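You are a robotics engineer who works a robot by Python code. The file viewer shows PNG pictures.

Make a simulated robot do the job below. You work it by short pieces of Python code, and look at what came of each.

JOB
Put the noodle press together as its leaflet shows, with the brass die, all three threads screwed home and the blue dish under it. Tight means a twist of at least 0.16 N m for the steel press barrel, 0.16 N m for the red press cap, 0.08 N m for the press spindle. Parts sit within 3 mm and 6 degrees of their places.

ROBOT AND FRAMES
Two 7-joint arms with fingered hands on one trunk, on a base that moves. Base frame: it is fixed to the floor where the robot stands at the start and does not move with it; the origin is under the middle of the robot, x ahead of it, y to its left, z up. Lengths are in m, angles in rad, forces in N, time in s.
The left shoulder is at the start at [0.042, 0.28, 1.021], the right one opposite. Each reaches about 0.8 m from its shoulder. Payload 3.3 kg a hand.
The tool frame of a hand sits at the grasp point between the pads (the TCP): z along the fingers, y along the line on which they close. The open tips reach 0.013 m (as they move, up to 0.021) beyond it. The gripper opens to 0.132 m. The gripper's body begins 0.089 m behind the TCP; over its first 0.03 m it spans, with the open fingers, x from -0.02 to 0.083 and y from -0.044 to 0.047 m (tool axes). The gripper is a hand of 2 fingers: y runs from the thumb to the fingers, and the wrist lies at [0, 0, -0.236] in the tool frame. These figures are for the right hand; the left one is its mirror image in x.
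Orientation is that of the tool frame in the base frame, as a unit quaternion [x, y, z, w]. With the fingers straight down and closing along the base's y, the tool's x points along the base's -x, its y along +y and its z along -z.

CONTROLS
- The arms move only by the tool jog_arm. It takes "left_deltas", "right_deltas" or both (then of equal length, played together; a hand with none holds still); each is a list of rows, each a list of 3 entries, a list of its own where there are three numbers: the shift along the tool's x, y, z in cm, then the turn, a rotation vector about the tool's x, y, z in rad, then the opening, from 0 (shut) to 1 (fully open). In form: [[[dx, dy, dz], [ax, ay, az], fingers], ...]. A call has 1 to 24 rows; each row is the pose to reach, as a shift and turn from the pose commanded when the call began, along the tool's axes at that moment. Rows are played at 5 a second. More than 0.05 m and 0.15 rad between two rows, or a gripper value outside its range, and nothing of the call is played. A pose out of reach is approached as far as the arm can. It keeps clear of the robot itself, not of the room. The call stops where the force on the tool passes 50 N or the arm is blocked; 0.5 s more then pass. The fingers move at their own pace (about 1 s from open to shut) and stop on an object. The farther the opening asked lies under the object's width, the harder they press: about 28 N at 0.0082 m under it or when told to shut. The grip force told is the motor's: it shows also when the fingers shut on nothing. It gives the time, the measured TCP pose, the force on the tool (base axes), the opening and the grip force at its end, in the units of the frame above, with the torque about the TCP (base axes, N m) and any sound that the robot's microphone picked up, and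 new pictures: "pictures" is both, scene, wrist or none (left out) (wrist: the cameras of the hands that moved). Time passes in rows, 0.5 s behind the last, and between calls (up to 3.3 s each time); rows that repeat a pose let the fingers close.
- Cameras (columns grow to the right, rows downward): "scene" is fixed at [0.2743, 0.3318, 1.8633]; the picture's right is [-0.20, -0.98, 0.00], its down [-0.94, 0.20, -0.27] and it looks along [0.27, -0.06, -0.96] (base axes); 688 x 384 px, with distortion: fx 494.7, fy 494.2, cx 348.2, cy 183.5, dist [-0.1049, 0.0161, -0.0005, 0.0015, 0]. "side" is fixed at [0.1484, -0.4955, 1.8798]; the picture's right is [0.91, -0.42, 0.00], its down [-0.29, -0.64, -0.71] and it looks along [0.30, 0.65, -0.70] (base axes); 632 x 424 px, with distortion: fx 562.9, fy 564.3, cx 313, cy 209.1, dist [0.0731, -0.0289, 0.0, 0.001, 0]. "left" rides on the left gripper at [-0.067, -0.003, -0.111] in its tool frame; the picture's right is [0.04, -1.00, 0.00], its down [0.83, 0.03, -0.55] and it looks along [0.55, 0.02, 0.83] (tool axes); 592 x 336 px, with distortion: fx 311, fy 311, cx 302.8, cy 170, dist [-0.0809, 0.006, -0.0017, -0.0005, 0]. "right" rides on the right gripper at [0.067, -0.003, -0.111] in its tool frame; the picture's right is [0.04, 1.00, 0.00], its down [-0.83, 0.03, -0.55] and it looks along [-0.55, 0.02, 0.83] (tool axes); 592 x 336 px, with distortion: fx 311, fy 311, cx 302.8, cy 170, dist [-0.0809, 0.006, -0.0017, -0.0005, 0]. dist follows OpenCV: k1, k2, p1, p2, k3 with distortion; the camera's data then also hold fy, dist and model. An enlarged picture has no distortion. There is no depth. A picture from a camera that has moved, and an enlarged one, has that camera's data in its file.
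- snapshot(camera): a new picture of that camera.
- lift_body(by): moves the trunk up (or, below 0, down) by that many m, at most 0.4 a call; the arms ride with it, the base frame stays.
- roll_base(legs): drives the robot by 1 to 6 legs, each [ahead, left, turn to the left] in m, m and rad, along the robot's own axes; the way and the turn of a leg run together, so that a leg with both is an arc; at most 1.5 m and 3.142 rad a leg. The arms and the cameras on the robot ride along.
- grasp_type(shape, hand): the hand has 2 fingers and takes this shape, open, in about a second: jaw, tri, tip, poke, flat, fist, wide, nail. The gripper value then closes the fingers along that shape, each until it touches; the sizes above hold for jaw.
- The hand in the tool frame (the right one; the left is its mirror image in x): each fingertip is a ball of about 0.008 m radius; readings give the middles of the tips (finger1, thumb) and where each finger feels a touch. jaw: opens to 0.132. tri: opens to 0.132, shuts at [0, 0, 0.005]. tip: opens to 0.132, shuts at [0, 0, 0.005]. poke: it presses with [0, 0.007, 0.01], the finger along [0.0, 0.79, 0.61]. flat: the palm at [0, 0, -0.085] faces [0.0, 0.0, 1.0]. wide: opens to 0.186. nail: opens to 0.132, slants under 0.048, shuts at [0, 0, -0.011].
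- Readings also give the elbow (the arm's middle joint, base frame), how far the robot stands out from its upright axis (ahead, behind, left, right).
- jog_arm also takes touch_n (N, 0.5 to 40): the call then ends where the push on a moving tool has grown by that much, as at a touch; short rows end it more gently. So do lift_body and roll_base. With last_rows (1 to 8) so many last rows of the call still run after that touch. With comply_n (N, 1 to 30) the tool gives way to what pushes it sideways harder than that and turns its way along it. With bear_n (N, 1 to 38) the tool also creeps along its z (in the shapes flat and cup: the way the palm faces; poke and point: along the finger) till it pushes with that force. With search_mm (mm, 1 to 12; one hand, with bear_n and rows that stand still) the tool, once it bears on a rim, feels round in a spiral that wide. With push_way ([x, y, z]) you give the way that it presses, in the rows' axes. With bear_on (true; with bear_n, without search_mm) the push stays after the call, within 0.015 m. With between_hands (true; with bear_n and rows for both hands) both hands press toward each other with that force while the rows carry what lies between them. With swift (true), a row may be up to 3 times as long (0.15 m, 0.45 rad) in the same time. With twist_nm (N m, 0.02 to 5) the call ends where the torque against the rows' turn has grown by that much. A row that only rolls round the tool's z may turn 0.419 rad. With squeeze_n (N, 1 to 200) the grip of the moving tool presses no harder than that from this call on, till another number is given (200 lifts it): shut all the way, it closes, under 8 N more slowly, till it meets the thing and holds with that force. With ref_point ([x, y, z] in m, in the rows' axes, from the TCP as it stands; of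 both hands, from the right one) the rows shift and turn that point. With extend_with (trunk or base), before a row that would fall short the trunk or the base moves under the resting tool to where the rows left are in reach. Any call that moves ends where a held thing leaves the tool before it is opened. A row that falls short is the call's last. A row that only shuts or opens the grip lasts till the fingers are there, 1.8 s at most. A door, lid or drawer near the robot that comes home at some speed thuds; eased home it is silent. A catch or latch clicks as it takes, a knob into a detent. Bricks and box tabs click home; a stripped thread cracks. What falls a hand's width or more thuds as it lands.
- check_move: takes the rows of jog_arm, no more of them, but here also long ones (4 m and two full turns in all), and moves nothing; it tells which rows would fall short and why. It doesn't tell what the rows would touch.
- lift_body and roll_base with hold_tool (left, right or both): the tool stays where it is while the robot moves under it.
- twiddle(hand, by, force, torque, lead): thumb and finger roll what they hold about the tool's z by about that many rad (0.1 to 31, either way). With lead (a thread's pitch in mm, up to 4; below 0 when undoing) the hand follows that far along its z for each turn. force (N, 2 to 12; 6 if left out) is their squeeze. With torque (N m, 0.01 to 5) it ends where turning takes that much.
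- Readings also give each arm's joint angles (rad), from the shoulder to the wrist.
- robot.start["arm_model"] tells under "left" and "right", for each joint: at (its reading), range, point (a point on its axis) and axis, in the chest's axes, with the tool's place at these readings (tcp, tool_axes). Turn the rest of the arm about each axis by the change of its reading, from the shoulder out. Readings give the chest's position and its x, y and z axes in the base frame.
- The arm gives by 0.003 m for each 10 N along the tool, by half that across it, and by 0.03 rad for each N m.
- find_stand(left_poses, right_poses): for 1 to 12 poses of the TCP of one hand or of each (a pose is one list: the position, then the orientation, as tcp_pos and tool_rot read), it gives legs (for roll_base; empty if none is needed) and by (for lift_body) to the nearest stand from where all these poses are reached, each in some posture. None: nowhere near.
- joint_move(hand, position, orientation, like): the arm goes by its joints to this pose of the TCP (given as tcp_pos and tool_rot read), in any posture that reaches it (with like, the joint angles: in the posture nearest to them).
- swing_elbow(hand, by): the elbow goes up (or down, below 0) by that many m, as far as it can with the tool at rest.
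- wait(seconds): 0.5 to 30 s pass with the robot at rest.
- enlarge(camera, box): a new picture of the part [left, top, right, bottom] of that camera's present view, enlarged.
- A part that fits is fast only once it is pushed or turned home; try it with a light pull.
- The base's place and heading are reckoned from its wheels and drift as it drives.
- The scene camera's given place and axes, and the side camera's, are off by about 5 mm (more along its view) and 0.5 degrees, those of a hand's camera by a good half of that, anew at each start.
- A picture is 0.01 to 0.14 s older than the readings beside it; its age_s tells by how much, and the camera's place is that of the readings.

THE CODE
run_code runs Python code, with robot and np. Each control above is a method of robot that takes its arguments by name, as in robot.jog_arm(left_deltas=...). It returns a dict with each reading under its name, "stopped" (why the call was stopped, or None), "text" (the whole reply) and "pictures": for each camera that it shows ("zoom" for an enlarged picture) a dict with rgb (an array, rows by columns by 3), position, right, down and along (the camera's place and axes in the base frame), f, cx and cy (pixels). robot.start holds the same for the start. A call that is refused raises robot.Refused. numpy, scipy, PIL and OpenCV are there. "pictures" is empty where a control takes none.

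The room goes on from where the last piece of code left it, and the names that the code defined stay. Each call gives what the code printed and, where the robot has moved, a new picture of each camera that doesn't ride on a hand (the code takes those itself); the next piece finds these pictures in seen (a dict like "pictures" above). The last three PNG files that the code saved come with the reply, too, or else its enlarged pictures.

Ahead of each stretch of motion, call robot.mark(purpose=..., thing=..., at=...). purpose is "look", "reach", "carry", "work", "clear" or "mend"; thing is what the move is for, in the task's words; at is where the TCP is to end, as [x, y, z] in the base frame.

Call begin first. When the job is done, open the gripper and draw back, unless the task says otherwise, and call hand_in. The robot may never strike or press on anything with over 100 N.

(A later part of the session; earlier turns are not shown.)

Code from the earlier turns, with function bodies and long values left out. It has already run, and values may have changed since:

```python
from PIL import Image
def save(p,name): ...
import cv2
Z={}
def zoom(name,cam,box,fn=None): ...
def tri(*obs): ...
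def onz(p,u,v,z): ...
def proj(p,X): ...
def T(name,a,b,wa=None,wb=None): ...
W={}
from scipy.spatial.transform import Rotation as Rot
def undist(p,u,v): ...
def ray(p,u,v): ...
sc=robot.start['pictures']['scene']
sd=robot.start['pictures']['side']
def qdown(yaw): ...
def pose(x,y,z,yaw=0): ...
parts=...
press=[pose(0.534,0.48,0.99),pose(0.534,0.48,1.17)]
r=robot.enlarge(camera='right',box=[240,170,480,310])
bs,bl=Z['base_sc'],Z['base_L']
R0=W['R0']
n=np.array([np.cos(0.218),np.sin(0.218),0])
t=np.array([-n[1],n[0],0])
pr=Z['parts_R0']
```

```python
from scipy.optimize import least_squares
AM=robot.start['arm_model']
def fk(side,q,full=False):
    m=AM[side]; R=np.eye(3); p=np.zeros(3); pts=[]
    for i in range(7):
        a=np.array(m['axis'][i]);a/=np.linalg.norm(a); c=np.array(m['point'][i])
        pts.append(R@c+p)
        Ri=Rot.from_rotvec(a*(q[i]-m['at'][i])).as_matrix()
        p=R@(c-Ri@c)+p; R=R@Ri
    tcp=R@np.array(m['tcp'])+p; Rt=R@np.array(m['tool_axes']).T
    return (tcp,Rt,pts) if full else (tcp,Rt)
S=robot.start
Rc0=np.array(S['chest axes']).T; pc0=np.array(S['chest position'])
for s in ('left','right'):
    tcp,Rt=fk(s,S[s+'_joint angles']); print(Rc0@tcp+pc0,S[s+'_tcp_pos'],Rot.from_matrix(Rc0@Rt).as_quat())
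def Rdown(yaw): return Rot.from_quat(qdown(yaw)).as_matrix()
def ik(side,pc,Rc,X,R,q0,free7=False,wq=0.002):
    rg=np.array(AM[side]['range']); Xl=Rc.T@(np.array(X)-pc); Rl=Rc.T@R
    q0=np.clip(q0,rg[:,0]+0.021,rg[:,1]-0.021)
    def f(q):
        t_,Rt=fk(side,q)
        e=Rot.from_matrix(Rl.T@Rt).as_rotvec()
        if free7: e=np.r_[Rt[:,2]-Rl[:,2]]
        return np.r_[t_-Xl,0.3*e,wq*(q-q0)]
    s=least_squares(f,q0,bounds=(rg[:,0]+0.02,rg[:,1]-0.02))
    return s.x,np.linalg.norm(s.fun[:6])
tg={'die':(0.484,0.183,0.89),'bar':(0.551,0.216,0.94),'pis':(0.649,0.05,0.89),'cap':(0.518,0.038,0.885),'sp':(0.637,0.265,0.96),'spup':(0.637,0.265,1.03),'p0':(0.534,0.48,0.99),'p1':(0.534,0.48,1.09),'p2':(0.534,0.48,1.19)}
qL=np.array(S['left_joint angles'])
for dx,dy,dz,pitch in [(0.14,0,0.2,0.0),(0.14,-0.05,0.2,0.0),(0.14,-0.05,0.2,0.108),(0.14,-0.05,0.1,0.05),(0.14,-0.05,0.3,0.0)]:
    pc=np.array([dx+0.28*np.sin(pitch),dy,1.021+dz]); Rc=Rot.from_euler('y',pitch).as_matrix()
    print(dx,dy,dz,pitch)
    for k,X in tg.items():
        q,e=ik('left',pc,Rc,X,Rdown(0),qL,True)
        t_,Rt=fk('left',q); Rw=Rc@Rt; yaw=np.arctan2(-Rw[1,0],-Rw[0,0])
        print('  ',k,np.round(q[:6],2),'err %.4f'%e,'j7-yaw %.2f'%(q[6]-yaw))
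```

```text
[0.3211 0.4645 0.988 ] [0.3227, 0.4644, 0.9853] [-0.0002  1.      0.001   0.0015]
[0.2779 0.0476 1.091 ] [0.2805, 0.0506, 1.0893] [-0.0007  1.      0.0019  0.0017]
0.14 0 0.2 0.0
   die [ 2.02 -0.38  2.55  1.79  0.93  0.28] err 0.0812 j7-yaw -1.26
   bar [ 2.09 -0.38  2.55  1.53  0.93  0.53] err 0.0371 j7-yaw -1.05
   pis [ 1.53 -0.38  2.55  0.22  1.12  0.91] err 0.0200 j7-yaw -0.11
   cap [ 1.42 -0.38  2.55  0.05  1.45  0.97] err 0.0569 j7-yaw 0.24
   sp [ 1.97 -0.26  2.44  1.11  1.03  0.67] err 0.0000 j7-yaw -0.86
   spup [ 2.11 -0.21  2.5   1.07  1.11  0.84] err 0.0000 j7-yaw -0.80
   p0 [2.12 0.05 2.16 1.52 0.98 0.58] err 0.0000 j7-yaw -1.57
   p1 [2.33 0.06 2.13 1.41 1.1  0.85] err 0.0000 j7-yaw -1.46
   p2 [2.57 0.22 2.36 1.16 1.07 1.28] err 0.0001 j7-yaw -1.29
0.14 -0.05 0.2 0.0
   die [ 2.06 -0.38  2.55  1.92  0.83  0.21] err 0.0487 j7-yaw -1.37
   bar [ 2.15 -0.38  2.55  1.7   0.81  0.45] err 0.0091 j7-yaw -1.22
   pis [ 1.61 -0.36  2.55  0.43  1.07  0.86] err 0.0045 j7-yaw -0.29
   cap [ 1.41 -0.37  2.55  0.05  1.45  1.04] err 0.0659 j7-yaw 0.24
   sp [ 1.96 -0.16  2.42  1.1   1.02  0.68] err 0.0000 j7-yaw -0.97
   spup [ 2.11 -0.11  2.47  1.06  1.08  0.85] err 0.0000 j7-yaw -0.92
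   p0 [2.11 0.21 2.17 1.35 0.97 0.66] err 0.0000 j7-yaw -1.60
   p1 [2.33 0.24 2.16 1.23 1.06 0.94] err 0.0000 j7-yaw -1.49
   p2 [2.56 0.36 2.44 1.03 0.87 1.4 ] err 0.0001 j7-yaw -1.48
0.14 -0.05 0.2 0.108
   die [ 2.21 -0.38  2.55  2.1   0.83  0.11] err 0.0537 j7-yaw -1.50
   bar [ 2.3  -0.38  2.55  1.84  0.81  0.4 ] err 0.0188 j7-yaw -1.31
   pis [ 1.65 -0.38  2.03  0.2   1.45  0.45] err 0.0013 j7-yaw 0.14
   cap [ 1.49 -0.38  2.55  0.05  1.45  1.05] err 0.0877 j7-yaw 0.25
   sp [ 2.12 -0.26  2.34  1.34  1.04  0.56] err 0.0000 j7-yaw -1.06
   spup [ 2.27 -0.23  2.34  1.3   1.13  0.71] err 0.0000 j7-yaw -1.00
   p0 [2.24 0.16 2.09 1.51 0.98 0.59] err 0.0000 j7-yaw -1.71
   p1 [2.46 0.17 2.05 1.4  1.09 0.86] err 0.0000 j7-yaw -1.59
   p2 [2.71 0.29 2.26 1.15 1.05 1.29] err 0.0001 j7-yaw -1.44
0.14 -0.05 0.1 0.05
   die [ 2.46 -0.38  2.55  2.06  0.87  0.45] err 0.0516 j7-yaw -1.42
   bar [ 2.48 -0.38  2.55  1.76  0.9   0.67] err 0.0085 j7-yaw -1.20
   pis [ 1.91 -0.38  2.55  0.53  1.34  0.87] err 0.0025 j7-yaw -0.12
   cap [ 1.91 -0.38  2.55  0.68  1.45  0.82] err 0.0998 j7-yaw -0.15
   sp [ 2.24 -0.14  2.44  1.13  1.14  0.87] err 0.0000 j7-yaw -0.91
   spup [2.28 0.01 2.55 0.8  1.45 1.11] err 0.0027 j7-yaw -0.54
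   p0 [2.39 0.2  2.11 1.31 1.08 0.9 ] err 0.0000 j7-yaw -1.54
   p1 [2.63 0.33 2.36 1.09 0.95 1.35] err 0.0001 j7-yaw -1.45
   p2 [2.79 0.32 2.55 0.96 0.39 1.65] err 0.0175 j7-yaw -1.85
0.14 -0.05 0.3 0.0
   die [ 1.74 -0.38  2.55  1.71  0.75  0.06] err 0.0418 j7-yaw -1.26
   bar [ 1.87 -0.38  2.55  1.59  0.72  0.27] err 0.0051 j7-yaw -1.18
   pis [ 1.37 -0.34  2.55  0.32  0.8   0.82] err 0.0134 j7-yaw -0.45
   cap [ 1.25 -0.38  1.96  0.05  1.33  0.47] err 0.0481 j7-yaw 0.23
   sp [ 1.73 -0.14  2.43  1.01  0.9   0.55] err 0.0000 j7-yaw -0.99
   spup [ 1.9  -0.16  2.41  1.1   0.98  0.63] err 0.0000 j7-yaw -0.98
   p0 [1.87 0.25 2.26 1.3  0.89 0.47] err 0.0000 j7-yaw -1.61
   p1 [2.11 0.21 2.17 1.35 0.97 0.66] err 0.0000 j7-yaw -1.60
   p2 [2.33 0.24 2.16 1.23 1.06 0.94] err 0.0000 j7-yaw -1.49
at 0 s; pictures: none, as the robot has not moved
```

```python
import time
def rv(a,th):
    K=np.array([[0,-a[2],a[1]],[a[2],0,-a[0]],[-a[1],a[0],0]])
    return np.eye(3)+np.sin(th)[:,None,None]*K+(1-np.cos(th))[:,None,None]*(K@K)
def fkb(side,Q):
    m=AM[side]; N=len(Q); R=np.tile(np.eye(3),(N,1,1)); p=np.zeros((N,3)); pts=[];axs=[]
    for i in range(7):
        a=np.array(m['axis'][i]);a/=np.linalg.norm(a); c=np.array(m['point'][i])
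        pts.append(R@c+p); axs.append(R@a)
        Ri=rv(a,Q[:,i]-m['at'][i])
        p=np.einsum('nij,nj->ni',R,c-Ri@c)+p; R=R@Ri
    return R@np.array(m['tcp'])+p,R@np.array(m['tool_axes']).T,np.stack(pts,1),np.stack(axs,1)
def ikb(side,pc,Rc,X,zdir,Q0,it=60,mar=0.03):
    rg=np.array(AM[side]['range']); Xl=Rc.T@(np.array(X)-pc); zl=Rc.T@np.array(zdir,float); Q=Q0.copy()
    for k in range(it):
        T_,R,pts,axs=fkb(side,Q)
        z=R[:,:,2]
        e=np.c_[Xl-T_,0.3*(zl-z)]
        J=np.concatenate([np.cross(axs,T_[:,None,:]-pts),0.3*np.cross(axs,z[:,None,:])],2).transpose(0,2,1)
        for _ in range(2):
            dq=np.einsum('nji,nj->ni',J,np.linalg.solve(J@J.transpose(0,2,1)+1e-4*np.eye(6),e[:,:,None])[:,:,0])
            blk=((Q<=rg[:,0]+mar+1e-9)&(dq<0))|((Q>=rg[:,1]-mar-1e-9)&(dq>0))
            J=J*(~blk)[:,None,:]
        dq/=np.maximum(1,np.abs(dq).max(1)/0.4)[:,None]
        Q=np.clip(Q+dq,rg[:,0]+mar,rg[:,1]-mar)
    T_,R,pts,axs=fkb(side,Q)
    err=np.linalg.norm(np.c_[Xl-T_,0.3*(zl-R[:,:,2])],axis=1)
    Rw=Rc@R; yaw=np.arctan2(-Rw[:,1,0],-Rw[:,0,0])
    return Q,err,pts@Rc.T+pc,yaw
rng=np.random.default_rng(0)
def allsol(side,pc,Rc,X,zdir=(0,0,-1),N=300):
    rg=np.array(AM[side]['range']); Q0=rg[:,0]+rng.random((N,7))*(rg[:,1]-rg[:,0]); Q0[:,6]=0
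    Q,err,pts,yaw=ikb(side,pc,Rc,X,zdir,Q0); ok=err<1e-3
    Q,pts,yaw=Q[ok],pts[ok],yaw[ok]
    mg=np.minimum(Q-rg[:,0],rg[:,1]-Q)[:,:6].min(1)
    return Q,pts,yaw,mg
def report(side,dx,dy,dz,pitch,hd=0,tg=tg):
    Rh=Rot.from_euler('z',hd).as_matrix()
    pc=np.array([dx,dy,1.021+dz])+Rh@np.array([0.28*np.sin(pitch),0,0]); Rc=Rh@Rot.from_euler('y',pitch).as_matrix()
    print(side,dx,dy,dz,pitch,hd)
    for k,X in tg.items():
        Q,pts,yaw,mg=allsol(side,pc,Rc,X)
        for sg in (1,-1):
            s=np.where(Q[:,2]*sg>0)[0]
            if len(s):
                i=s[np.argmax(mg[s])]; print('  ',k,sg,len(s),np.round(Q[i,:6],2),'mg %.2f'%mg[i],'elb',np.round(pts[i,3],2),'j7-yaw %.2f'%((Q[i,6]-yaw[i]+np.pi)%(2*np.pi)-np.pi))
t0=time.time(); report('left',0.14,-0.05,0.2,0.05); report('right',0.06,0.4,0.2,0.05,0.218); print(time.time()-t0)
```

```text
left 0.14 -0.05 0.2 0.05 0
   die -1 55 [ 1.95  0.51 -2.17  2.05 -1.06  0.07] mg 0.39 elb [0.43 0.35 1.29] j7-yaw -1.68
   bar -1 58 [ 2.07  0.51 -2.22  1.76 -1.1   0.31] mg 0.35 elb [0.42 0.35 1.32] j7-yaw -1.95
   pis 1 47 [ 1.14 -0.26  0.1   0.57 -1.11 -1.8 ] mg 0.14 elb [0.43 0.16 1.12] j7-yaw 2.86
   pis -1 126 [ 1.29 -0.21 -0.09  0.31 -1.23 -1.55] mg 0.19 elb [0.45 0.16 1.16] j7-yaw 3.03
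   cap -1 58 [ 1.89  0.01 -2.12  1.63 -1.01  0.24] mg 0.42 elb [0.46 0.21 1.29] j7-yaw -1.53
   sp 1 61 [ 2.03 -0.21  2.36  1.21  1.05  0.61] mg 0.19 elb [0.44 0.19 1.32] j7-yaw -1.00
   sp -1 55 [ 2.    0.38 -2.3   1.17 -1.16  0.55] mg 0.26 elb [0.44 0.32 1.31] j7-yaw -2.37
   spup 1 64 [ 2.15 -0.19  2.32  1.13  1.22  0.73] mg 0.22 elb [0.43 0.19 1.35] j7-yaw -0.88
   spup -1 53 [ 2.15  0.33 -2.35  1.11 -1.27  0.71] mg 0.20 elb [0.42 0.3  1.35] j7-yaw -2.45
   p0 1 95 [2.18 0.19 2.14 1.43 0.96 0.64] mg 0.42 elb [0.42 0.31 1.36] j7-yaw -1.66
   p0 -1 67 [ 2.28  0.95 -2.45  1.31 -1.36  0.43] mg 0.11 elb [0.33 0.46 1.32] j7-yaw -2.90
   p1 1 130 [2.41 0.21 2.14 1.33 1.02 0.92] mg 0.43 elb [0.38 0.31 1.41] j7-yaw -1.57
   p2 1 54 [2.61 0.35 2.34 1.03 1.08 1.36] mg 0.22 elb [0.33 0.35 1.43] j7-yaw -1.34
right 0.06 0.4 0.2 0.05 0.218
   die 1 51 [-1.09  2.51  0.76  1.96 -0.95  0.14] mg 0.05 elb [0.41 0.03 1.31] j7-yaw -1.45
   die -1 58 [ 1.95  0.7  -2.2   1.94 -1.1   0.1 ] mg 0.36 elb [0.41 0.02 1.28] j7-yaw -1.41
   bar 1 50 [ 2.18 -0.36  2.53  1.65  0.8   0.47] mg 0.04 elb [0.37 0.27 1.35] j7-yaw -2.13
   bar -1 61 [ 2.03  0.5  -2.22  1.59 -1.13  0.35] mg 0.34 elb [0.42 0.07 1.31] j7-yaw -1.27
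   pis 1 117 [1.72 0.26 2.28 0.64 1.16 0.64] mg 0.29 elb [0.44 0.1  1.23] j7-yaw -2.36
   pis -1 63 [ 1.7   0.49 -2.31  0.58 -1.21  0.62] mg 0.25 elb [0.44 0.07 1.22] j7-yaw -0.40
   cap 1 107 [ 1.95 -0.05  2.2   1.74  0.92  0.23] mg 0.35 elb [0.43 0.18 1.3 ] j7-yaw -1.66
   cap -1 52 [ 1.97  1.04 -2.25  1.7  -1.19  0.13] mg 0.28 elb [ 0.36 -0.07  1.26] j7-yaw -0.84
   sp 1 52 [ 1.87 -0.17  2.36  0.69  1.26  0.73] mg 0.20 elb [0.42 0.22 1.27] j7-yaw -2.71
   sp -1 63 [ 1.88  0.07 -2.36  0.71 -1.24  0.74] mg 0.21 elb [0.43 0.19 1.28] j7-yaw -0.88
   spup -1 60 [ 2.01 -0.01 -2.54  0.63 -1.3   1.  ] mg 0.03 elb [0.42 0.21 1.31] j7-yaw -0.76
3.531513214111328
at 0 s; pictures: none, as the robot has not moved
```

```python
def chest(dx,dy,dz,pitch,hd):
    Rh=Rot.from_euler('z',hd).as_matrix()
    return np.array([dx,dy,1.021+dz])+Rh@np.array([0.28*np.sin(pitch),0,0]), Rh@Rot.from_euler('y',pitch).as_matrix()
def branchA(pc,Rc,X,zdir=(0,0,-1),N=24):
    rg=np.array(AM['left']['range'])
    Q0=np.array([2.1,0.1,2.2,1.3,1.0,0.6,0])+rng.normal(size=(N,7))*np.array([.3,.3,.3,.4,.3,.3,0])
    Q0=np.clip(Q0,rg[:,0]+0.03,rg[:,1]-0.03)
    Q,err,pts,yaw=ikb('left',pc,Rc,X,zdir,Q0,it=25)
    mg=np.minimum(Q-rg[:,0],rg[:,1]-Q)[:,:6].min(1); mg=np.where((err<1e-3)&(Q[:,2]>1)&(Q[:,4]>0),mg,-10*err-0.001)
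    i=np.argmax(mg); return mg[i],Q[i],pts[i],yaw[i]
res=[]
t0=time.time()
for hd in (0.218,0,-0.2,-0.4,-0.6,-0.8):
    a=abs(0.218-hd); ext=max(0.165*(np.cos(a)+np.sin(a))+0.09,0.27)
    nn=0.42-ext
    for tt in (-0.25,-0.2,-0.15,-0.1,-0.05,0,0.05):
        c=nn*n+tt*t
        for dz in (0.15,0.25):
            pc,Rc=chest(c[0],c[1],dz,0.05,hd)
            m=[branchA(pc,Rc,X)[0] for X in tg.values()]
            res.append((min(m),hd,c[0],c[1],dz,np.round(m,2)))
res.sort(key=lambda r:-r[0])
print(list(tg)); 
for r in res[:14]: print('%.2f hd %.2f x %.3f y %.3f dz %.2f'%r[:5],r[5])
print(time.time()-t0)
```

```text
['die', 'bar', 'pis', 'cap', 'sp', 'spup', 'p0', 'p1', 'p2']
0.05 hd -0.20 x 0.164 y -0.220 dz 0.25 [0.36 0.49 0.19 0.05 0.46 0.48 0.43 0.47 0.25]
0.05 hd -0.60 x 0.116 y -0.077 dz 0.25 [0.05 0.23 0.26 0.05 0.56 0.61 0.52 0.34 0.12]
-0.05 hd -0.40 x 0.152 y -0.222 dz 0.25 [ 0.28  0.5   0.34  0.2   0.55  0.62  0.36 -0.05 -0.  ]
-0.10 hd -0.40 x 0.130 y -0.125 dz 0.25 [ 0.18  0.39  0.16 -0.1   0.51  0.55  0.62  0.42  0.16]
-0.14 hd -0.60 x 0.127 y -0.126 dz 0.25 [ 0.07  0.27  0.33  0.14  0.61  0.62  0.42  0.2  -0.14]
-0.16 hd -0.80 x 0.101 y 0.022 dz 0.25 [-0.16  0.08  0.27 -0.04  0.47  0.43  0.48  0.35  0.07]
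-0.19 hd -0.60 x 0.105 y -0.028 dz 0.25 [ 0.06  0.23  0.19 -0.19  0.54  0.58  0.57  0.42  0.24]
-0.19 hd -0.80 x 0.111 y -0.027 dz 0.25 [-0.19  0.08  0.33  0.1   0.48  0.45  0.39 -0.   -0.  ]
-0.20 hd -0.40 x 0.141 y -0.174 dz 0.25 [ 0.21  0.43  0.25  0.1   0.5   0.56  0.55  0.31 -0.2 ]
-0.20 hd -0.40 x 0.141 y -0.174 dz 0.15 [ 0.04  0.37  0.25  0.08  0.6   0.49  0.3  -0.2  -0.  ]
-0.20 hd -0.80 x 0.090 y 0.071 dz 0.25 [-0.02  0.13  0.23 -0.2   0.48  0.44  0.45  0.43  0.26]
-0.21 hd -0.20 x 0.164 y -0.220 dz 0.15 [ 0.2   0.48  0.17  0.05  0.47  0.43  0.46  0.26 -0.21]
-0.24 hd -0.80 x 0.122 y -0.075 dz 0.25 [-0.14  0.12  0.41  0.03  0.53  0.5  -0.   -0.   -0.24]
-0.25 hd -0.60 x 0.127 y -0.126 dz 0.15 [-0.25  0.2   0.32 -0.13  0.57  0.47  0.2  -0.14 -0.08]
14.523842811584473
at 0 s; pictures: none, as the robot has not moved
```

```python
def zd(az,al): return (np.cos(az)*np.sin(al),np.sin(az)*np.sin(al),-np.cos(al))
tg2={k:(v,(0,0,-1)) for k,v in tg.items() if k not in('spup','bar')}
tg2['capup']=((0.518,0.08,1.0),(0,0,-1))
tg2['dishP']=((0.623,0.13,0.895),zd(0.3,0.78))
tg2['dishS']=((0.534,0.48,0.90),zd(0.53,0.78))
tg2['dishS0']=((0.43,0.42,0.91),zd(0.53,0.78))
res=[]
t0=time.time()
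for hd in (-0.1,-0.2,-0.3,-0.4,-0.5):
    a=abs(0.218-hd); ext=max(0.165*(np.cos(a)+np.sin(a))+0.09,0.27)
    nn=0.415-ext
    for tt in (-0.3,-0.26,-0.22,-0.18):
        c=nn*n+tt*t
        for dz in (0.25,0.32,0.39):
            pc,Rc=chest(c[0],c[1],dz,0.04,hd)
            m=[branchA(pc,Rc,X,zz,N=30)[0] for X,zz in tg2.values()]
            res.append((min(m[:8]),hd,c[0],c[1],dz,np.round(m,2)))
res.sort(key=lambda r:-r[0])
print(list(tg2)); 
for r in res[:14]: print('%.2f hd %.2f x %.3f y %.3f dz %.2f'%r[:5],r[5])
print(time.time()-t0)
def onn(p,u,v,nn):
    o,d=ray(p,u,v); x=o+d*(nn-o@n)/(d@n); return np.array([x@t,x[2]])
print([onn(R0,*uv,0.41) for uv in [(138,84),(182,75),(86,125),(143,113),(25,170),(92,160),(500,68),(545,88)]])
```

```text
['die', 'pis', 'cap', 'sp', 'p0', 'p1', 'p2', 'capup', 'dishP', 'dishS', 'dishS0']
0.14 hd -0.50 x 0.129 y -0.156 dz 0.39 [ 0.32  0.33  0.14  0.42  0.41  0.55  0.35  0.26 -0.    0.41  0.36]
0.10 hd -0.30 x 0.154 y -0.232 dz 0.25 [ 0.36  0.29  0.17  0.49  0.51  0.25  0.1   0.15 -0.    0.55  0.2 ]
0.10 hd -0.50 x 0.129 y -0.156 dz 0.32 [ 0.34  0.31  0.13  0.48  0.64  0.42  0.15  0.1  -0.11  0.53  0.15]
0.08 hd -0.40 x 0.140 y -0.194 dz 0.32 [ 0.34  0.31  0.15  0.47  0.53  0.44  0.08  0.16 -0.    0.49  0.3 ]
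0.08 hd -0.20 x 0.161 y -0.231 dz 0.25 [ 0.4   0.21  0.08  0.44  0.29  0.47  0.33  0.18 -0.    0.4   0.34]
0.07 hd -0.40 x 0.132 y -0.155 dz 0.39 [ 0.35  0.3   0.07  0.4   0.24  0.67  0.47  0.17 -0.    0.06  0.39]
0.07 hd -0.30 x 0.145 y -0.193 dz 0.25 [ 0.3   0.22  0.07  0.48  0.62  0.39  0.09  0.16 -0.09  0.55  0.17]
0.07 hd -0.30 x 0.145 y -0.193 dz 0.32 [ 0.36  0.25  0.07  0.44  0.4   0.58  0.29  0.18 -0.13  0.39  0.34]
0.07 hd -0.40 x 0.132 y -0.155 dz 0.32 [ 0.38  0.25  0.07  0.46  0.57  0.53  0.29  0.18 -0.    0.42  0.28]
0.05 hd -0.30 x 0.154 y -0.232 dz 0.32 [ 0.39  0.3   0.16  0.44  0.05  0.53  0.17  0.23 -0.    0.39  0.38]
0.04 hd -0.50 x 0.138 y -0.195 dz 0.39 [ 0.31  0.38  0.21  0.37  0.39  0.44  0.04  0.26 -0.    0.46  0.4 ]
0.03 hd -0.40 x 0.132 y -0.155 dz 0.25 [ 0.22  0.23  0.06  0.51  0.59  0.37  0.03  0.11 -0.    0.56 -0.08]
-0.02 hd -0.30 x 0.137 y -0.154 dz 0.39 [ 0.3   0.25 -0.02  0.4   0.28  0.55  0.55  0.07 -0.    0.14  0.2 ]
-0.05 hd -0.20 x 0.161 y -0.231 dz 0.32 [ 0.41  0.24  0.08  0.42 -0.05  0.38  0.42  0.19 -0.03  0.42  0.49]
15.037508010864258
[array([-0.524 ,  0.3193]), array([-0.3822,  0.3235]), array([-0.5153,  0.6011]), array([-0.376 ,  0.5981]), array([-0.5282,  0.7766]), array([-0.3816,  0.7857]), array([0.3064, 0.6877]), array([0.3164, 0.7922])]
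at 0 s; pictures: none, as the robot has not moved
```

```python
for dz in (0.25,0.34):
  for pitch in (0.0,0.108):
    pc,Rc=chest(0.14,-0.19,dz,pitch,-0.4)
    print('dz',dz,'pitch',pitch)
    for k,(X,zz) in tg2.items():
        m,q,pts,yaw=branchA(pc,Rc,X,zz,N=80); print('  ',k,'%.2f'%m,np.round(q[:6],2),np.round(pts[3],2),'%.2f'%((q[6]-yaw+np.pi)%(2*np.pi)-np.pi))
    print('   dish',[(az,round(branchA(pc,Rc,(0.623,0.13,0.895),zd(az,0.75),N=60)[0],2)) for az in (-0.6,-0.3,0,0.3,0.6,0.9,1.2,1.5)])
```

```text
dz 0.25 pitch 0.0
   die 0.28 [ 1.65  0.17  2.04  2.23  1.13 -0.22] [0.55 0.02 1.28] -1.93
   pis 0.29 [ 1.77 -0.11  2.26  1.63  0.9   0.16] [ 0.53 -0.06  1.31] -1.11
   cap 0.14 [ 1.86 -0.26  2.42  2.22  0.78 -0.18] [ 0.5  -0.1   1.33] -1.36
   sp 0.52 [1.96 0.44 2.05 1.5  0.94 0.4 ] [0.54 0.1  1.36] -1.58
   p0 0.58 [2.39 1.1  1.76 0.98 0.87 0.78] [0.44 0.28 1.35] -1.94
   p1 0.30 [2.67 1.04 1.5  0.81 1.16 0.99] [0.42 0.28 1.38] -1.69
   p2 -0.00 [ 2.94  0.82  1.95  0.91 -0.44  1.38] [0.4  0.25 1.45] -2.91
   capup 0.12 [ 2.11 -0.27  2.04  2.39  0.99  0.15] [ 0.47 -0.09  1.41] -1.64
   dishP -0.00 [-0.13 -0.22  0.38  2.25  0.82 -1.13] [0.23 0.01 0.98] 0.76
   dishS 0.59 [ 2.37  1.31  1.87  1.63  0.87 -0.55] [0.41 0.31 1.3 ] -2.53
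   dishS0 0.05 [ 2.92  1.45  1.11  1.97  1.42 -0.62] [0.37 0.33 1.28] -3.14
   dish [(-0.6, np.float64(0.12)), (-0.3, np.float64(0.07)), (0, np.float64(0.11)), (0.3, np.float64(-0.0)), (0.6, np.float64(-0.0)), (0.9, np.float64(-0.1)), (1.2, np.float64(-0.24)), (1.5, np.float64(-0.02))]
dz 0.25 pitch 0.108
   die 0.21 [ 1.69  0.23  1.98  2.31  1.25 -0.26] [0.58 0.02 1.26] -2.09
   pis 0.29 [ 1.91 -0.12  2.28  1.78  0.87  0.1 ] [ 0.55 -0.08  1.32] -1.22
   cap 0.16 [ 1.95 -0.24  2.4   2.33  0.82 -0.27] [ 0.53 -0.11  1.33] -1.47
   sp 0.55 [2.12 0.46 2.02 1.61 0.91 0.37] [0.56 0.1  1.37] -1.71
   p0 0.46 [2.51 1.14 1.63 0.97 1.   0.72] [0.46 0.28 1.34] -1.91
   p1 0.13 [2.84 1.08 1.33 0.76 1.3  0.93] [0.43 0.28 1.38] -1.64
   p2 -0.00 [ 2.94  0.95  2.02  0.63 -1.07  1.5 ] [0.44 0.26 1.41] 2.73
   capup -0.04 [2.65 0.13 2.54 2.48 0.24 0.1 ] [0.48 0.03 1.5 ] -1.72
   dishP -0.00 [-0.22 -0.14  0.33  2.33  0.66 -1.15] [0.22 0.05 0.99] 0.99
   dishS 0.47 [ 2.48  1.35  1.77  1.6   0.99 -0.54] [0.43 0.3  1.29] -2.55
   dishS0 0.05 [ 0.38  0.3   2.02  1.97  1.01 -1.96] [0.39 0.13 1.01] -1.20
   dish [(-0.6, np.float64(0.15)), (-0.3, np.float64(0.22)), (0, np.float64(0.09)), (0.3, np.float64(-0.0)), (0.6, np.float64(-0.0)), (0.9, np.float64(-0.16)), (1.2, np.float64(-0.3)), (1.5, np.float64(-0.11))]
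dz 0.34 pitch 0.0
   die 0.35 [ 1.37  0.16  2.22  1.97  1.06 -0.41] [0.54 0.02 1.29] -1.69
   pis 0.32 [ 1.49 -0.08  2.24  1.38  0.89  0.04] [ 0.53 -0.05  1.32] -0.94
   cap 0.14 [ 1.54 -0.26  2.43  1.97  0.76 -0.32] [ 0.5  -0.1   1.33] -1.18
   sp 0.44 [1.63 0.48 2.12 1.31 1.02 0.19] [0.55 0.11 1.36] -1.43
   p0 0.35 [2.08 1.25 2.21 0.92 0.59 0.73] [0.44 0.29 1.38] -2.11
   p1 0.56 [2.41 1.09 1.73 0.98 0.91 0.79] [0.44 0.28 1.44] -1.92
   p2 0.25 [2.71 1.04 1.48 0.76 1.21 1.03] [0.41 0.29 1.47] -1.64
   capup 0.24 [ 1.88 -0.16  2.26  2.27  0.89 -0.14] [ 0.51 -0.07  1.43] -1.55
   dishP -0.00 [ 1.17 -0.37  2.54  1.94 -0.55 -0.92] [ 0.46 -0.12  1.23] -0.07
   dishS 0.48 [ 2.47  1.64  2.09  1.35  0.64 -0.45] [0.36 0.33 1.32] -2.67
   dishS0 0.34 [ 2.08  1.73  2.21  1.68  1.13 -0.64] [0.33 0.34 1.31] -3.08
   dish [(-0.6, np.float64(0.03)), (-0.3, np.float64(0.23)), (0, np.float64(0.04)), (0.3, np.float64(-0.0)), (0.6, np.float64(-0.0)), (0.9, np.float64(-0.0)), (1.2, np.float64(-0.0)), (1.5, np.float64(0.08))]
dz 0.34 pitch 0.108
   die 0.34 [ 1.45  0.22  2.23  2.04  1.11 -0.46] [0.57 0.02 1.28] -1.82
   pis 0.30 [ 1.62 -0.1   2.26  1.54  0.87 -0.04] [ 0.56 -0.07  1.33] -1.05
   cap 0.14 [ 1.63 -0.26  2.42  2.07  0.79 -0.42] [ 0.53 -0.11  1.32] -1.26
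   sp 0.46 [1.76 0.49 2.11 1.44 1.01 0.15] [0.58 0.1  1.37] -1.55
   p0 0.52 [2.44 1.28 2.05 1.   0.46 0.73] [0.45 0.29 1.39] -2.28
   p1 0.43 [2.53 1.13 1.59 0.96 1.04 0.73] [0.46 0.28 1.44] -1.89
   p2 0.08 [2.89 1.05 1.35 0.79 1.24 0.99] [0.43 0.28 1.48] -1.69
   capup 0.13 [ 1.72 -0.26  1.92  2.38  1.31 -0.21] [ 0.54 -0.11  1.36] -1.68
   dishP -0.00 [-0.34 -0.02  0.29  2.02  0.33 -0.84] [0.2  0.09 1.09] 1.37
   dishS 0.47 [ 2.5   1.67  2.06  1.32  0.75 -0.45] [0.38 0.32 1.31] -2.65
   dishS0 0.28 [ 2.09  1.8   2.26  1.63  1.18 -0.58] [0.33 0.33 1.31] -3.10
   dish [(-0.6, np.float64(0.06)), (-0.3, np.float64(0.04)), (0, np.float64(0.1)), (0.3, np.float64(-0.0)), (0.6, np.float64(-0.0)), (0.9, np.float64(-0.0)), (1.2, np.float64(-0.0)), (1.5, np.float64(0.04))]
at 0 s; pictures: none, as the robot has not moved
```

```python
def show(r,keys=('clock','left_tcp_pos','left_tool_rot','left_force','left_torque','left_width','left_gripper_force','left_joint angles','left_elbow','chest position')):
    global last
    last=r
    print('stopped:',r['stopped'])
    print(' | '.join('%s %s'%(k.replace('left_',''),r.get(k)) for k in keys))
robot.mark(purpose='reach',thing='brass die',at=[0.60,0.11,1.32])
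r=robot.lift_body(by=0.34); print(r['text']); last=r
```

```text
clock: 4.6
left_tcp_pos: [0.324, 0.4664, 1.326]
left_tool_rot: [0.0, 1.0, -0.001, -0.001]
left_force: [0.6, -0.1, 0.0]
left_torque: [-0.02, 0.01, -0.02]
left_width: 0.1319
left_gripper_force: 0.1
left_shape: jaw
left_fingertips: [[0.0006, 0.0739, 0.0049], [0.0005, -0.0747, 0.0051]]
left_joint angles: [2.522, -0.077, 1.813, 1.546, 1.468, 0.948, -1.398]
left_elbow: [0.1938, 0.2819, 1.5936]
right_tcp_pos: [0.2806, 0.0501, 1.4284]
right_tool_rot: [0.0, 1.0, 0.001, -0.002]
right_force: [-0.3, -0.3, 0.5]
right_torque: [-0.03, 0.01, 0.01]
right_width: 0.1321
right_gripper_force: 0.1
right_shape: jaw
right_fingertips: [[0.0002, 0.0742, 0.0054], [-0.0001, -0.0742, 0.0051]]
right_joint angles: [2.627, -0.333, -2.231, 0.815, 0.888, 1.854, -2.908]
right_elbow: [0.1671, -0.1629, 1.5863]
trunk travel left (down, up): [-0.644, 0.117]
robot x, y, heading: [-0.0035, 0.0019, -0.006]
stands out: [0.415, 0.28, 0.549, 0.344]
chest position: [0.0041, 0.0017, 1.36]
chest axes: [[1.0, 0.0, -0.0053], [0.0, 1.0, -0.0019], [0.0053, 0.0019, 1.0]]
at 5 s; pictures: scene, side
```

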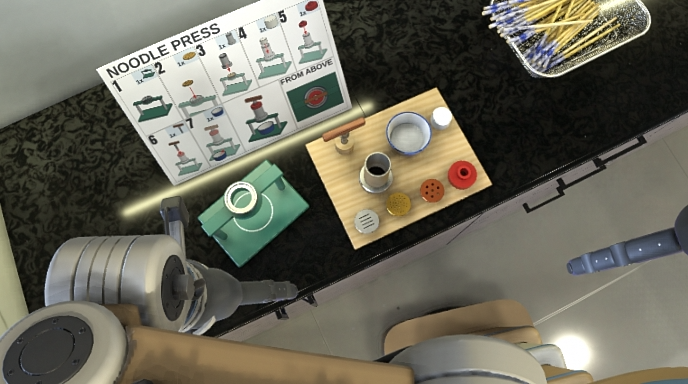

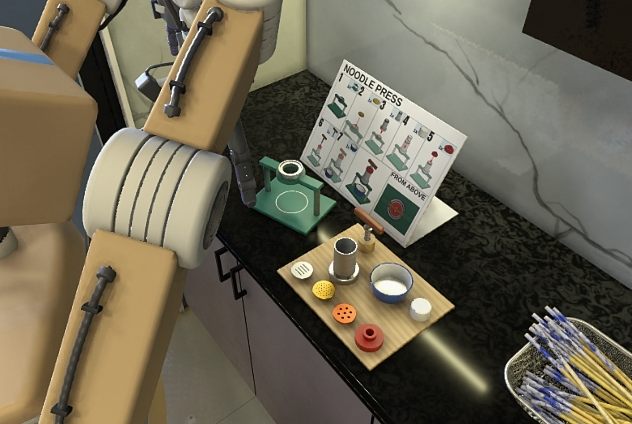

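```python
pc,Rc=chest(0.127,-0.188,0.34,0.005,-0.4)
for k,(X,zz) in tg2.items():
    m,q,pts,yaw=branchA(pc,Rc,X,zz,N=80); print('  ',k,'%.2f'%m,np.round(q[:6],2),np.round(pts[3],2),'%.2f'%((q[6]-yaw+np.pi)%(2*np.pi)-np.pi))
d=Rot.from_euler('z',0.4).apply([0.12+0.0035,-0.185-0.0019,0]); print(d)
r=robot.roll_base(legs=[[0,0,-0.394],[float(d[0]),float(d[1]),0]]); print(r['text']); last=r
r=robot.snapshot(camera='left'); W['L1']=r['pictures']['left']; save(W['L1'],'a.png')
r=robot.snapshot(camera='right'); W['R1']=r['pictures']['right']; save(W['R1'],'b.png')
```

```text
die 0.38 [ 1.37  0.14  2.19  1.94  1.08 -0.39] [0.53 0.01 1.29] -1.64
   pis 0.34 [ 1.47 -0.06  2.22  1.31  0.91  0.07] [ 0.52 -0.05  1.32] -0.90
   cap 0.15 [ 1.55 -0.25  2.42  1.93  0.76 -0.29] [ 0.49 -0.1   1.34] -1.16
   sp 0.43 [1.62 0.49 2.13 1.24 1.03 0.22] [0.54 0.11 1.36] -1.38
   p0 0.28 [2.01 1.25 2.29 0.86 0.62 0.76] [0.43 0.29 1.38] -2.06
   p1 0.57 [2.4  1.1  1.78 0.93 0.89 0.83] [0.43 0.28 1.44] -1.89
   p2 0.25 [2.72 1.04 1.56 0.75 1.12 1.09] [0.4  0.29 1.47] -1.67
   capup 0.26 [ 1.92 -0.14  2.3   2.23  0.83 -0.1 ] [ 0.5  -0.07  1.44] -1.52
   dishP -0.00 [ 1.21 -0.35  2.53  1.91 -0.48 -0.9 ] [ 0.45 -0.11  1.24] -0.19
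   dishS 0.24 [ 2.73  1.63  1.86  1.34  0.61 -0.45] [0.35 0.33 1.32] -2.65
   dishS0 0.37 [ 2.13  1.71  2.19  1.69  1.1  -0.65] [0.32 0.34 1.32] -3.05
[ 0.1865 -0.1241  0.    ]
clock: 8.3
left_tcp_pos: [0.6011, 0.1217, 1.3254]
left_tool_rot: [0.194, 0.981, -0.001, -0.001]
left_force: [0.4, 0.3, 0.1]
left_torque: [-0.01, 0.01, 0.01]
left_width: 0.1319
left_gripper_force: 0.1
left_shape: jaw
left_fingertips: [[0.0006, 0.0739, 0.0049], [0.0005, -0.0747, 0.0051]]
left_joint angles: [2.524, -0.077, 1.813, 1.546, 1.47, 0.948, -1.398]
left_elbow: [0.4125, 0.0051, 1.5938]
right_tcp_pos: [0.4022, -0.2446, 1.4299]
right_tool_rot: [0.194, 0.981, 0.001, -0.001]
right_force: [-0.2, 0.7, -0.2]
right_torque: [-0.03, 0.0, 0.02]
right_width: 0.1321
right_gripper_force: 0.1
right_shape: jaw
right_fingertips: [[0.0002, 0.0742, 0.0054], [-0.0001, -0.0742, 0.0051]]
right_joint angles: [2.627, -0.333, -2.229, 0.815, 0.887, 1.854, -2.908]
right_elbow: [0.217, -0.3978, 1.5838]
trunk travel left (down, up): [-0.642, 0.119]
robot x, y, heading: [0.1249, -0.1856, -0.393]
stands out: [0.415, 0.311, 0.549, 0.344]
chest position: [0.1283, -0.1844, 1.3593]
chest axes: [[0.9245, -0.3812, -0.0054], [0.3812, 0.9245, -0.0016], [0.0056, -0.0006, 1.0]]
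at 8 s; pictures: scene, side, a.png, b.png
```

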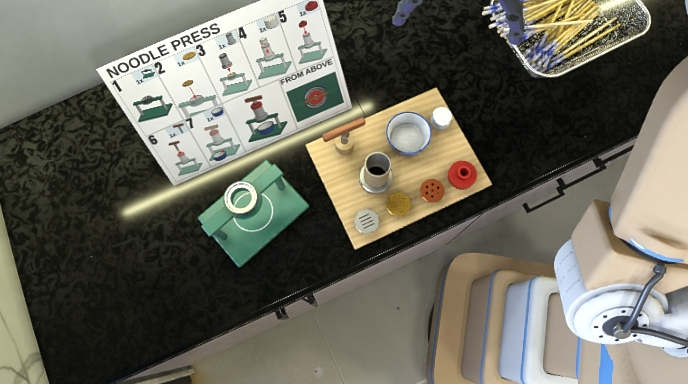

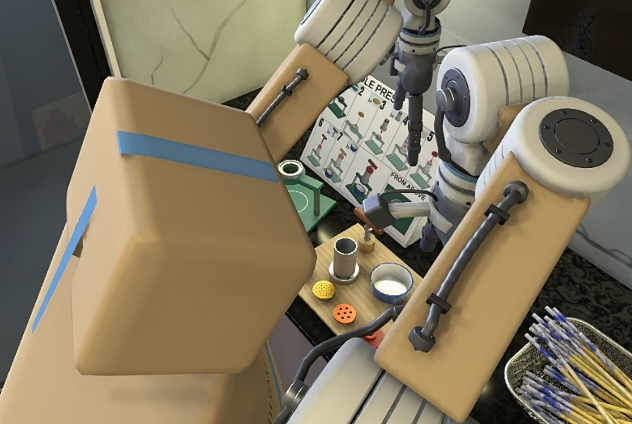

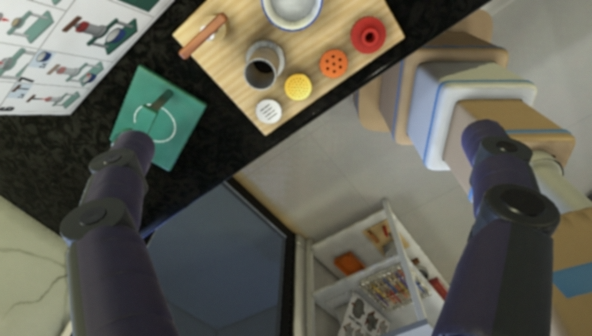

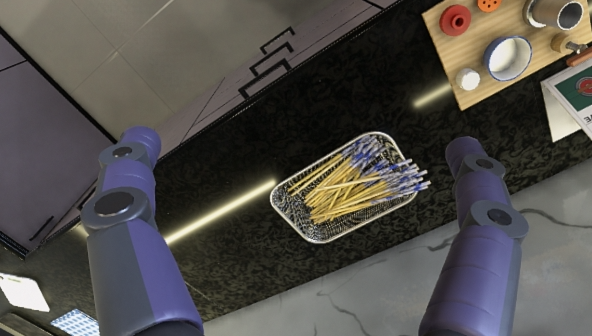

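```python
POSE={}
def tcp(r=None):
    r=r or last
    return np.array(r['left_tcp_pos']),Rot.from_quat(r['left_tool_rot']).as_matrix()
def wz(name,box,fn=None,cam='left'):
    p=zoom(name,cam,box,fn); POSE[name]=tcp(); return p
wz('L1a',[235,30,355,130],'a.png'); wz('L1b',[300,0,400,85],'b.png'); wz('L1c',[160,0,290,90],'c.png')
print([(Z[k]['f'],Z[k]['cx'],Z[k]['cy']) for k in ('L1a','L1b','L1c')], Z['L1a']['position'],Z['L1a']['along'])
```

```text
[(1015.2, 321.9, 465.2), (1157.8, 114.1, 652.4), (1078.1, 575.9, 613.1)] [0.6604 0.0952 1.4353] [-0.5045  0.231  -0.8319]
at 8 s; pictures: a.png, b.png, c.png
```

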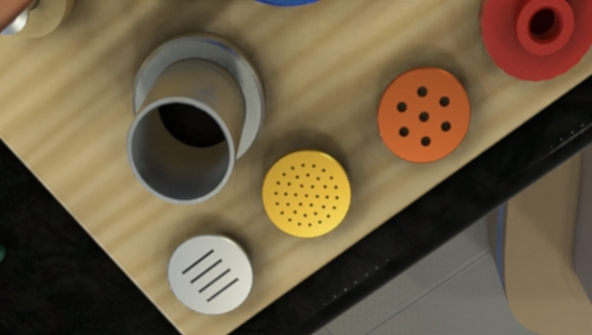

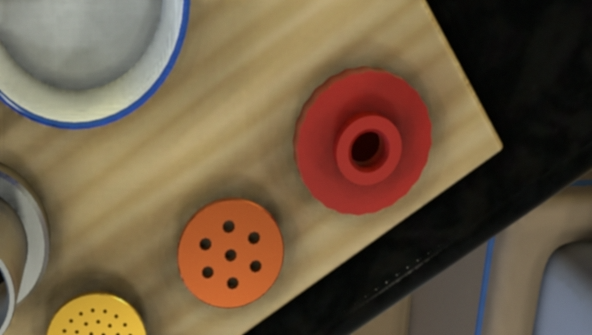

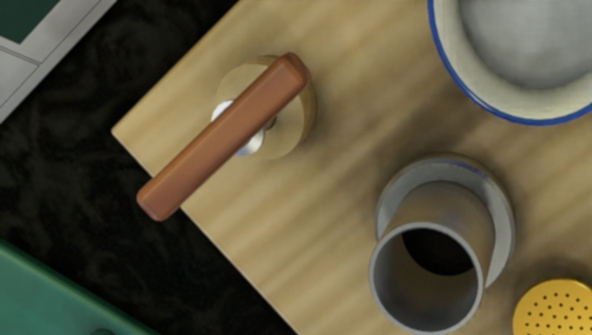

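```python
def yaw_of(R,near=None):
    y=np.arctan2(-R[1,0],-R[0,0])
    if near is not None: y=near+((y-near+np.pi)%(2*np.pi)-np.pi)
    return y
YAW=yaw_of(tcp()[1]); OPEN=1.0
def rows_from(poses,ref=None):
    p0,R0_=ref or tcp(); rows=[]; prev=np.zeros(3)
    for p,R,o in poses:
        d=R0_.T@(np.asarray(p)-p0)*100; v=Rot.from_matrix(R0_.T@R).as_rotvec(); a=np.linalg.norm(v)
        if a>1e-6:
            c=[v,v*(a-2*np.pi)/a,v*(a+2*np.pi)/a]; v=min(c,key=lambda x:np.linalg.norm(x-prev))
        prev=v; rows.append([[float(x) for x in d],[float(x) for x in v],float(np.clip(o,0,1))])
    return rows
def ease(N,a=0.25,e0=True,e1=True):
    s=(np.arange(N)+0.5)/N; v=np.ones(N)
    if e0: v=np.minimum(v,0.25+0.75*s/a)
    if e1: v=np.minimum(v,0.25+0.75*(1-s)/a)
    c=np.cumsum(v); return c/c[-1]
from scipy.interpolate import PchipInterpolator
def path(wps,step=0.035,rstep=0.14,N=None,e0=True,e1=True,Rfun=None):
    # wps: list of (x,y,z,yaw,opening); starts from the present pose
    p0,R0_=tcp(); y0=yaw_of(R0_,YAW)
    A=np.array([list(p0)+[y0,OPEN]]+[list(w) for w in wps],float)
    L=np.maximum(np.linalg.norm(np.diff(A[:,:3],axis=0),axis=1)/step,np.abs(np.diff(A[:,3]))/rstep)+1e-3
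    u=np.r_[0,np.cumsum(L)]; f=PchipInterpolator(u,A) if len(A)>2 else (lambda x:A[0]+np.outer(x/u[-1],A[1]-A[0]))
    n_=N or max(2,int(np.ceil(u[-1])))
    while True:
        B=f(ease(n_,e0=e0,e1=e1)*u[-1]); C=np.vstack([A[:1],B])
        if N or (np.linalg.norm(np.diff(C[:,:3],axis=0),axis=1).max()<=min(0.048,step*1.35) and np.abs(np.diff(C[:,3])).max()<=0.146): break
        n_+=1
    return [(b[:3],(Rfun or Rdown)(b[3]),b[4]) for b in B],B
def go(wps,check=True,pictures=None,hold=0,kw={},**k):
    global YAW,OPEN
    ps,B=path(wps,**k); ps=ps+[ps[-1]]*hold
    assert len(ps)<=24,len(ps)
    rows=rows_from(ps)
    if check:
        c=robot.check_move(left_deltas=rows); print('check:',c['text'])
        if 'short' in c['text'] and 'no row' not in c['text'].lower(): return None
    a=dict(kw)
    if pictures: a['pictures']=pictures
    r=robot.jog_arm(left_deltas=rows,**a); show(r); YAW=yaw_of(tcp()[1],YAW if r['stopped'] and abs(B[-1,3]-YAW)<1 else B[-1,3]); OPEN=B[-1,4]
    print('rows',len(rows),'yaw %.3f'%YAW,'tilt',tcp()[1][:2,2])
    return r
ps,B=path([(0.53,0.16,1.15,1.95,0.75)]); print(len(ps))
c=robot.check_move(left_deltas=rows_from(ps)); print(c)
```

```text
20
{'stopped': None, 'text': 'every row is in reach\nleft fingertips at the last pose, as now bent (base frame): [[0.459, 0.133, 1.147], [0.597, 0.189, 1.147]]', 'every row is in reach': '', 'left fingertips at the last pose, as now bent (base frame)': [[0.459, 0.133, 1.147], [0.597, 0.189, 1.147]], 'pictures': {}}
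at 8 s; pictures: scene, side
```

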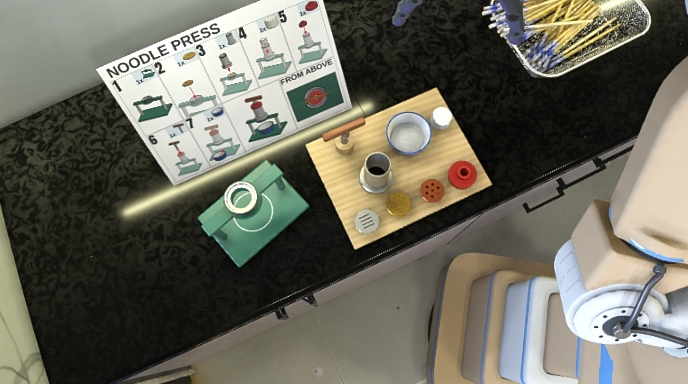

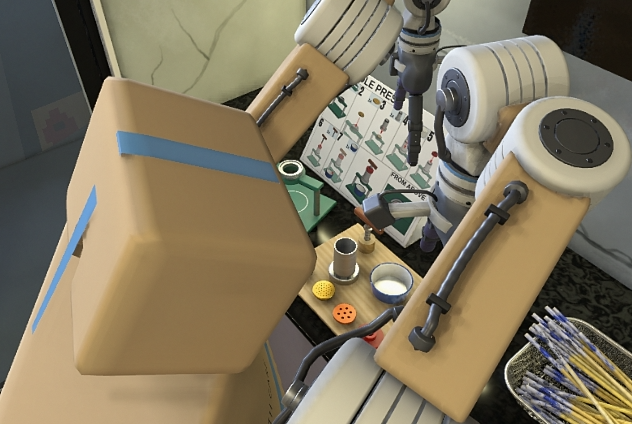

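```python
def okcheck(c): return 'every row is in reach' in c['text']
def go(wps,check=True,pictures=None,hold=0,kw={},**k):
    global YAW,OPEN
    ps,B=path(wps,**k); ps=ps+[ps[-1]]*hold
    assert len(ps)<=24,len(ps)
    rows=rows_from(ps)
    if check:
        c=robot.check_move(left_deltas=rows)
        if not okcheck(c): print('CHECK:',c['text']); raise RuntimeError('reach')
    a=dict(kw)
    if pictures: a['pictures']=pictures
    r=robot.jog_arm(left_deltas=rows,**a); show(r); YAW=yaw_of(tcp()[1],YAW if r['stopped'] and abs(B[-1,3]-YAW)<1 else B[-1,3]); OPEN=B[-1,4]
    print('rows',len(rows),'yaw %.3f'%YAW,'tilt',tcp()[1][:2,2])
    return r
def wsnap(name,fn=None):
    p=robot.snapshot(camera='left')['pictures']['left']; Z[name]=p; POSE[name]=tcp()
    if fn: Image.fromarray(p['rgb']).resize((1184,672),Image.BICUBIC).save(fn)
    return p
robot.mark(purpose='reach',thing='brass die',at=[0.484,0.183,0.885])
r=go([(0.53,0.195,1.15,1.95,0.75)])
wsnap('L2','a.png')
```

```text
stopped: None
clock 13.4 | tcp_pos [0.5298, 0.1956, 1.1514] | tool_rot [0.827, -0.562, -0.001, -0.002] | force [-0.6, 0.5, -1.0] | torque [-0.01, 0.01, 0.01] | width 0.0972 | gripper_force 0.0 | joint angles [2.421, 0.047, 1.946, 2.194, 0.733, 0.459, 0.058] | elbow [0.4489, 0.0288, 1.5731] | chest position [0.1291, -0.183, 1.3601]
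rows 20 yaw 1.948 tilt [0.0006 0.0044]
at 13 s; pictures: scene, side, a.png
```

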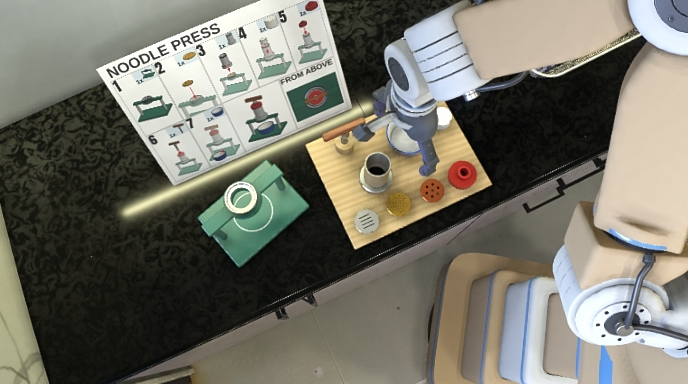

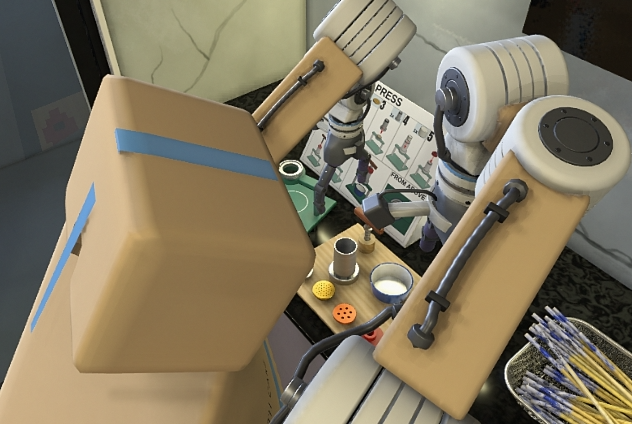

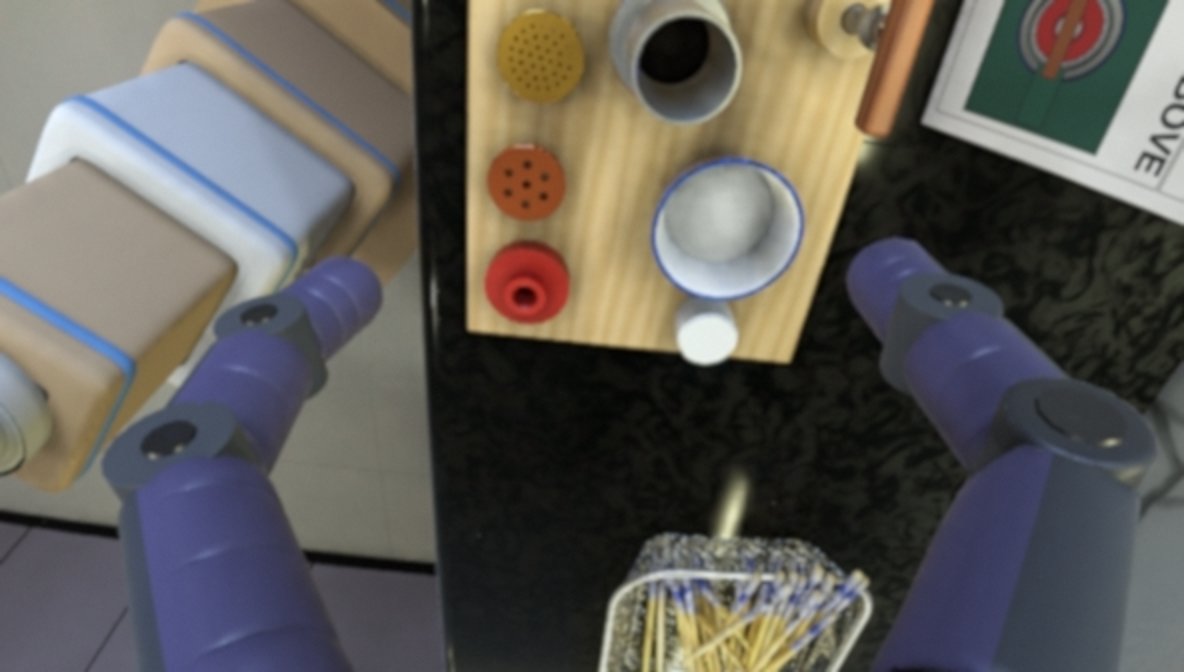

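```python
wz('L2a',[235,0,385,115],'a.png'); wz('L2b',[230,65,310,170],'b.png'); wz('L2c',[310,70,410,190],'c.png')
print(last['left_fingertips'])
```

```text
[[-0.0002, 0.0574, 0.0063], [0.0, -0.0581, 0.0054]]
at 13 s; pictures: a.png, b.png, c.png
```

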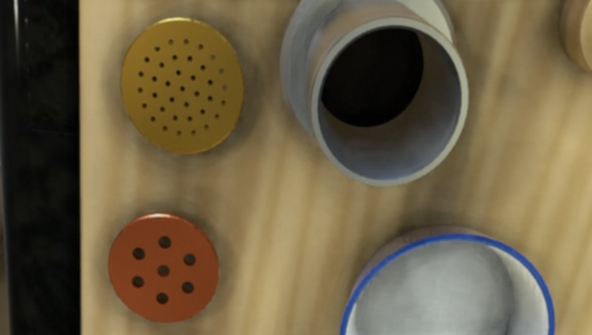

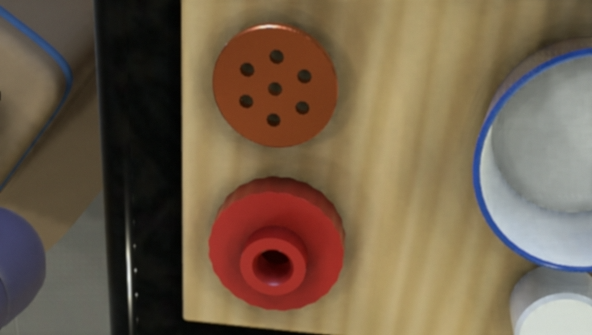

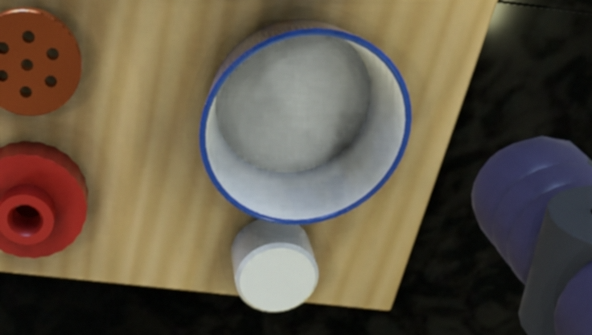

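```python
print('die',tri((Z['L1a'],306.5,195),(Z['L2a'],182.5,88.5)))
print('orange',tri((Z['L1a'],423.7,116.8),(Z['L2a'],163.5,271)))
print('cap',tri((Z['L1b'],368,150),(Z['L2b'],273,267)))
print('bar',tri((Z['L1a'],181,150),(Z['L2a'],390,101)))
```

```text
die (array([0.4877, 0.1864, 0.8587]), [np.float64(0.002646338258450292), np.float64(0.0026463382584504345)])
orange (array([0.5014, 0.1079, 0.8624]), [np.float64(0.0021533119961716575), np.float64(0.0021533119961716033)])
cap (array([0.5226, 0.0342, 0.8779]), [np.float64(0.0016920452965053347), np.float64(0.001692045296505422)])
bar (array([0.5589, 0.2198, 0.9433]), [np.float64(0.0033743513040828056), np.float64(0.0033743513040827696)])
at 13 s; pictures: none, as the robot has not moved
```

```python
r=go([(0.495,0.186,1.06,3.5,0.6),(0.485,0.184,0.975,4.25,0.52)])
wsnap('L3','a.png'); print(last['left_fingertips'])
```

```text
stopped: None
clock 17.9 | tcp_pos [0.4829, 0.1841, 0.975] | tool_rot [0.85, 0.527, 0.0, -0.001] | force [-0.1, 0.0, -0.2] | torque [-0.01, 0.0, 0.01] | width 0.0693 | gripper_force 0.0 | joint angles [1.998, 0.361, 2.353, 2.236, 0.583, -0.159, 2.3] | elbow [0.5284, 0.0831, 1.455] | chest position [0.1292, -0.1837, 1.3605]
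rows 20 yaw 4.252 tilt [-0.0011  0.0017]
[[0.0004, 0.0415, 0.005], [0.0001, -0.0437, 0.005]]
at 18 s; pictures: scene, side, a.png
```

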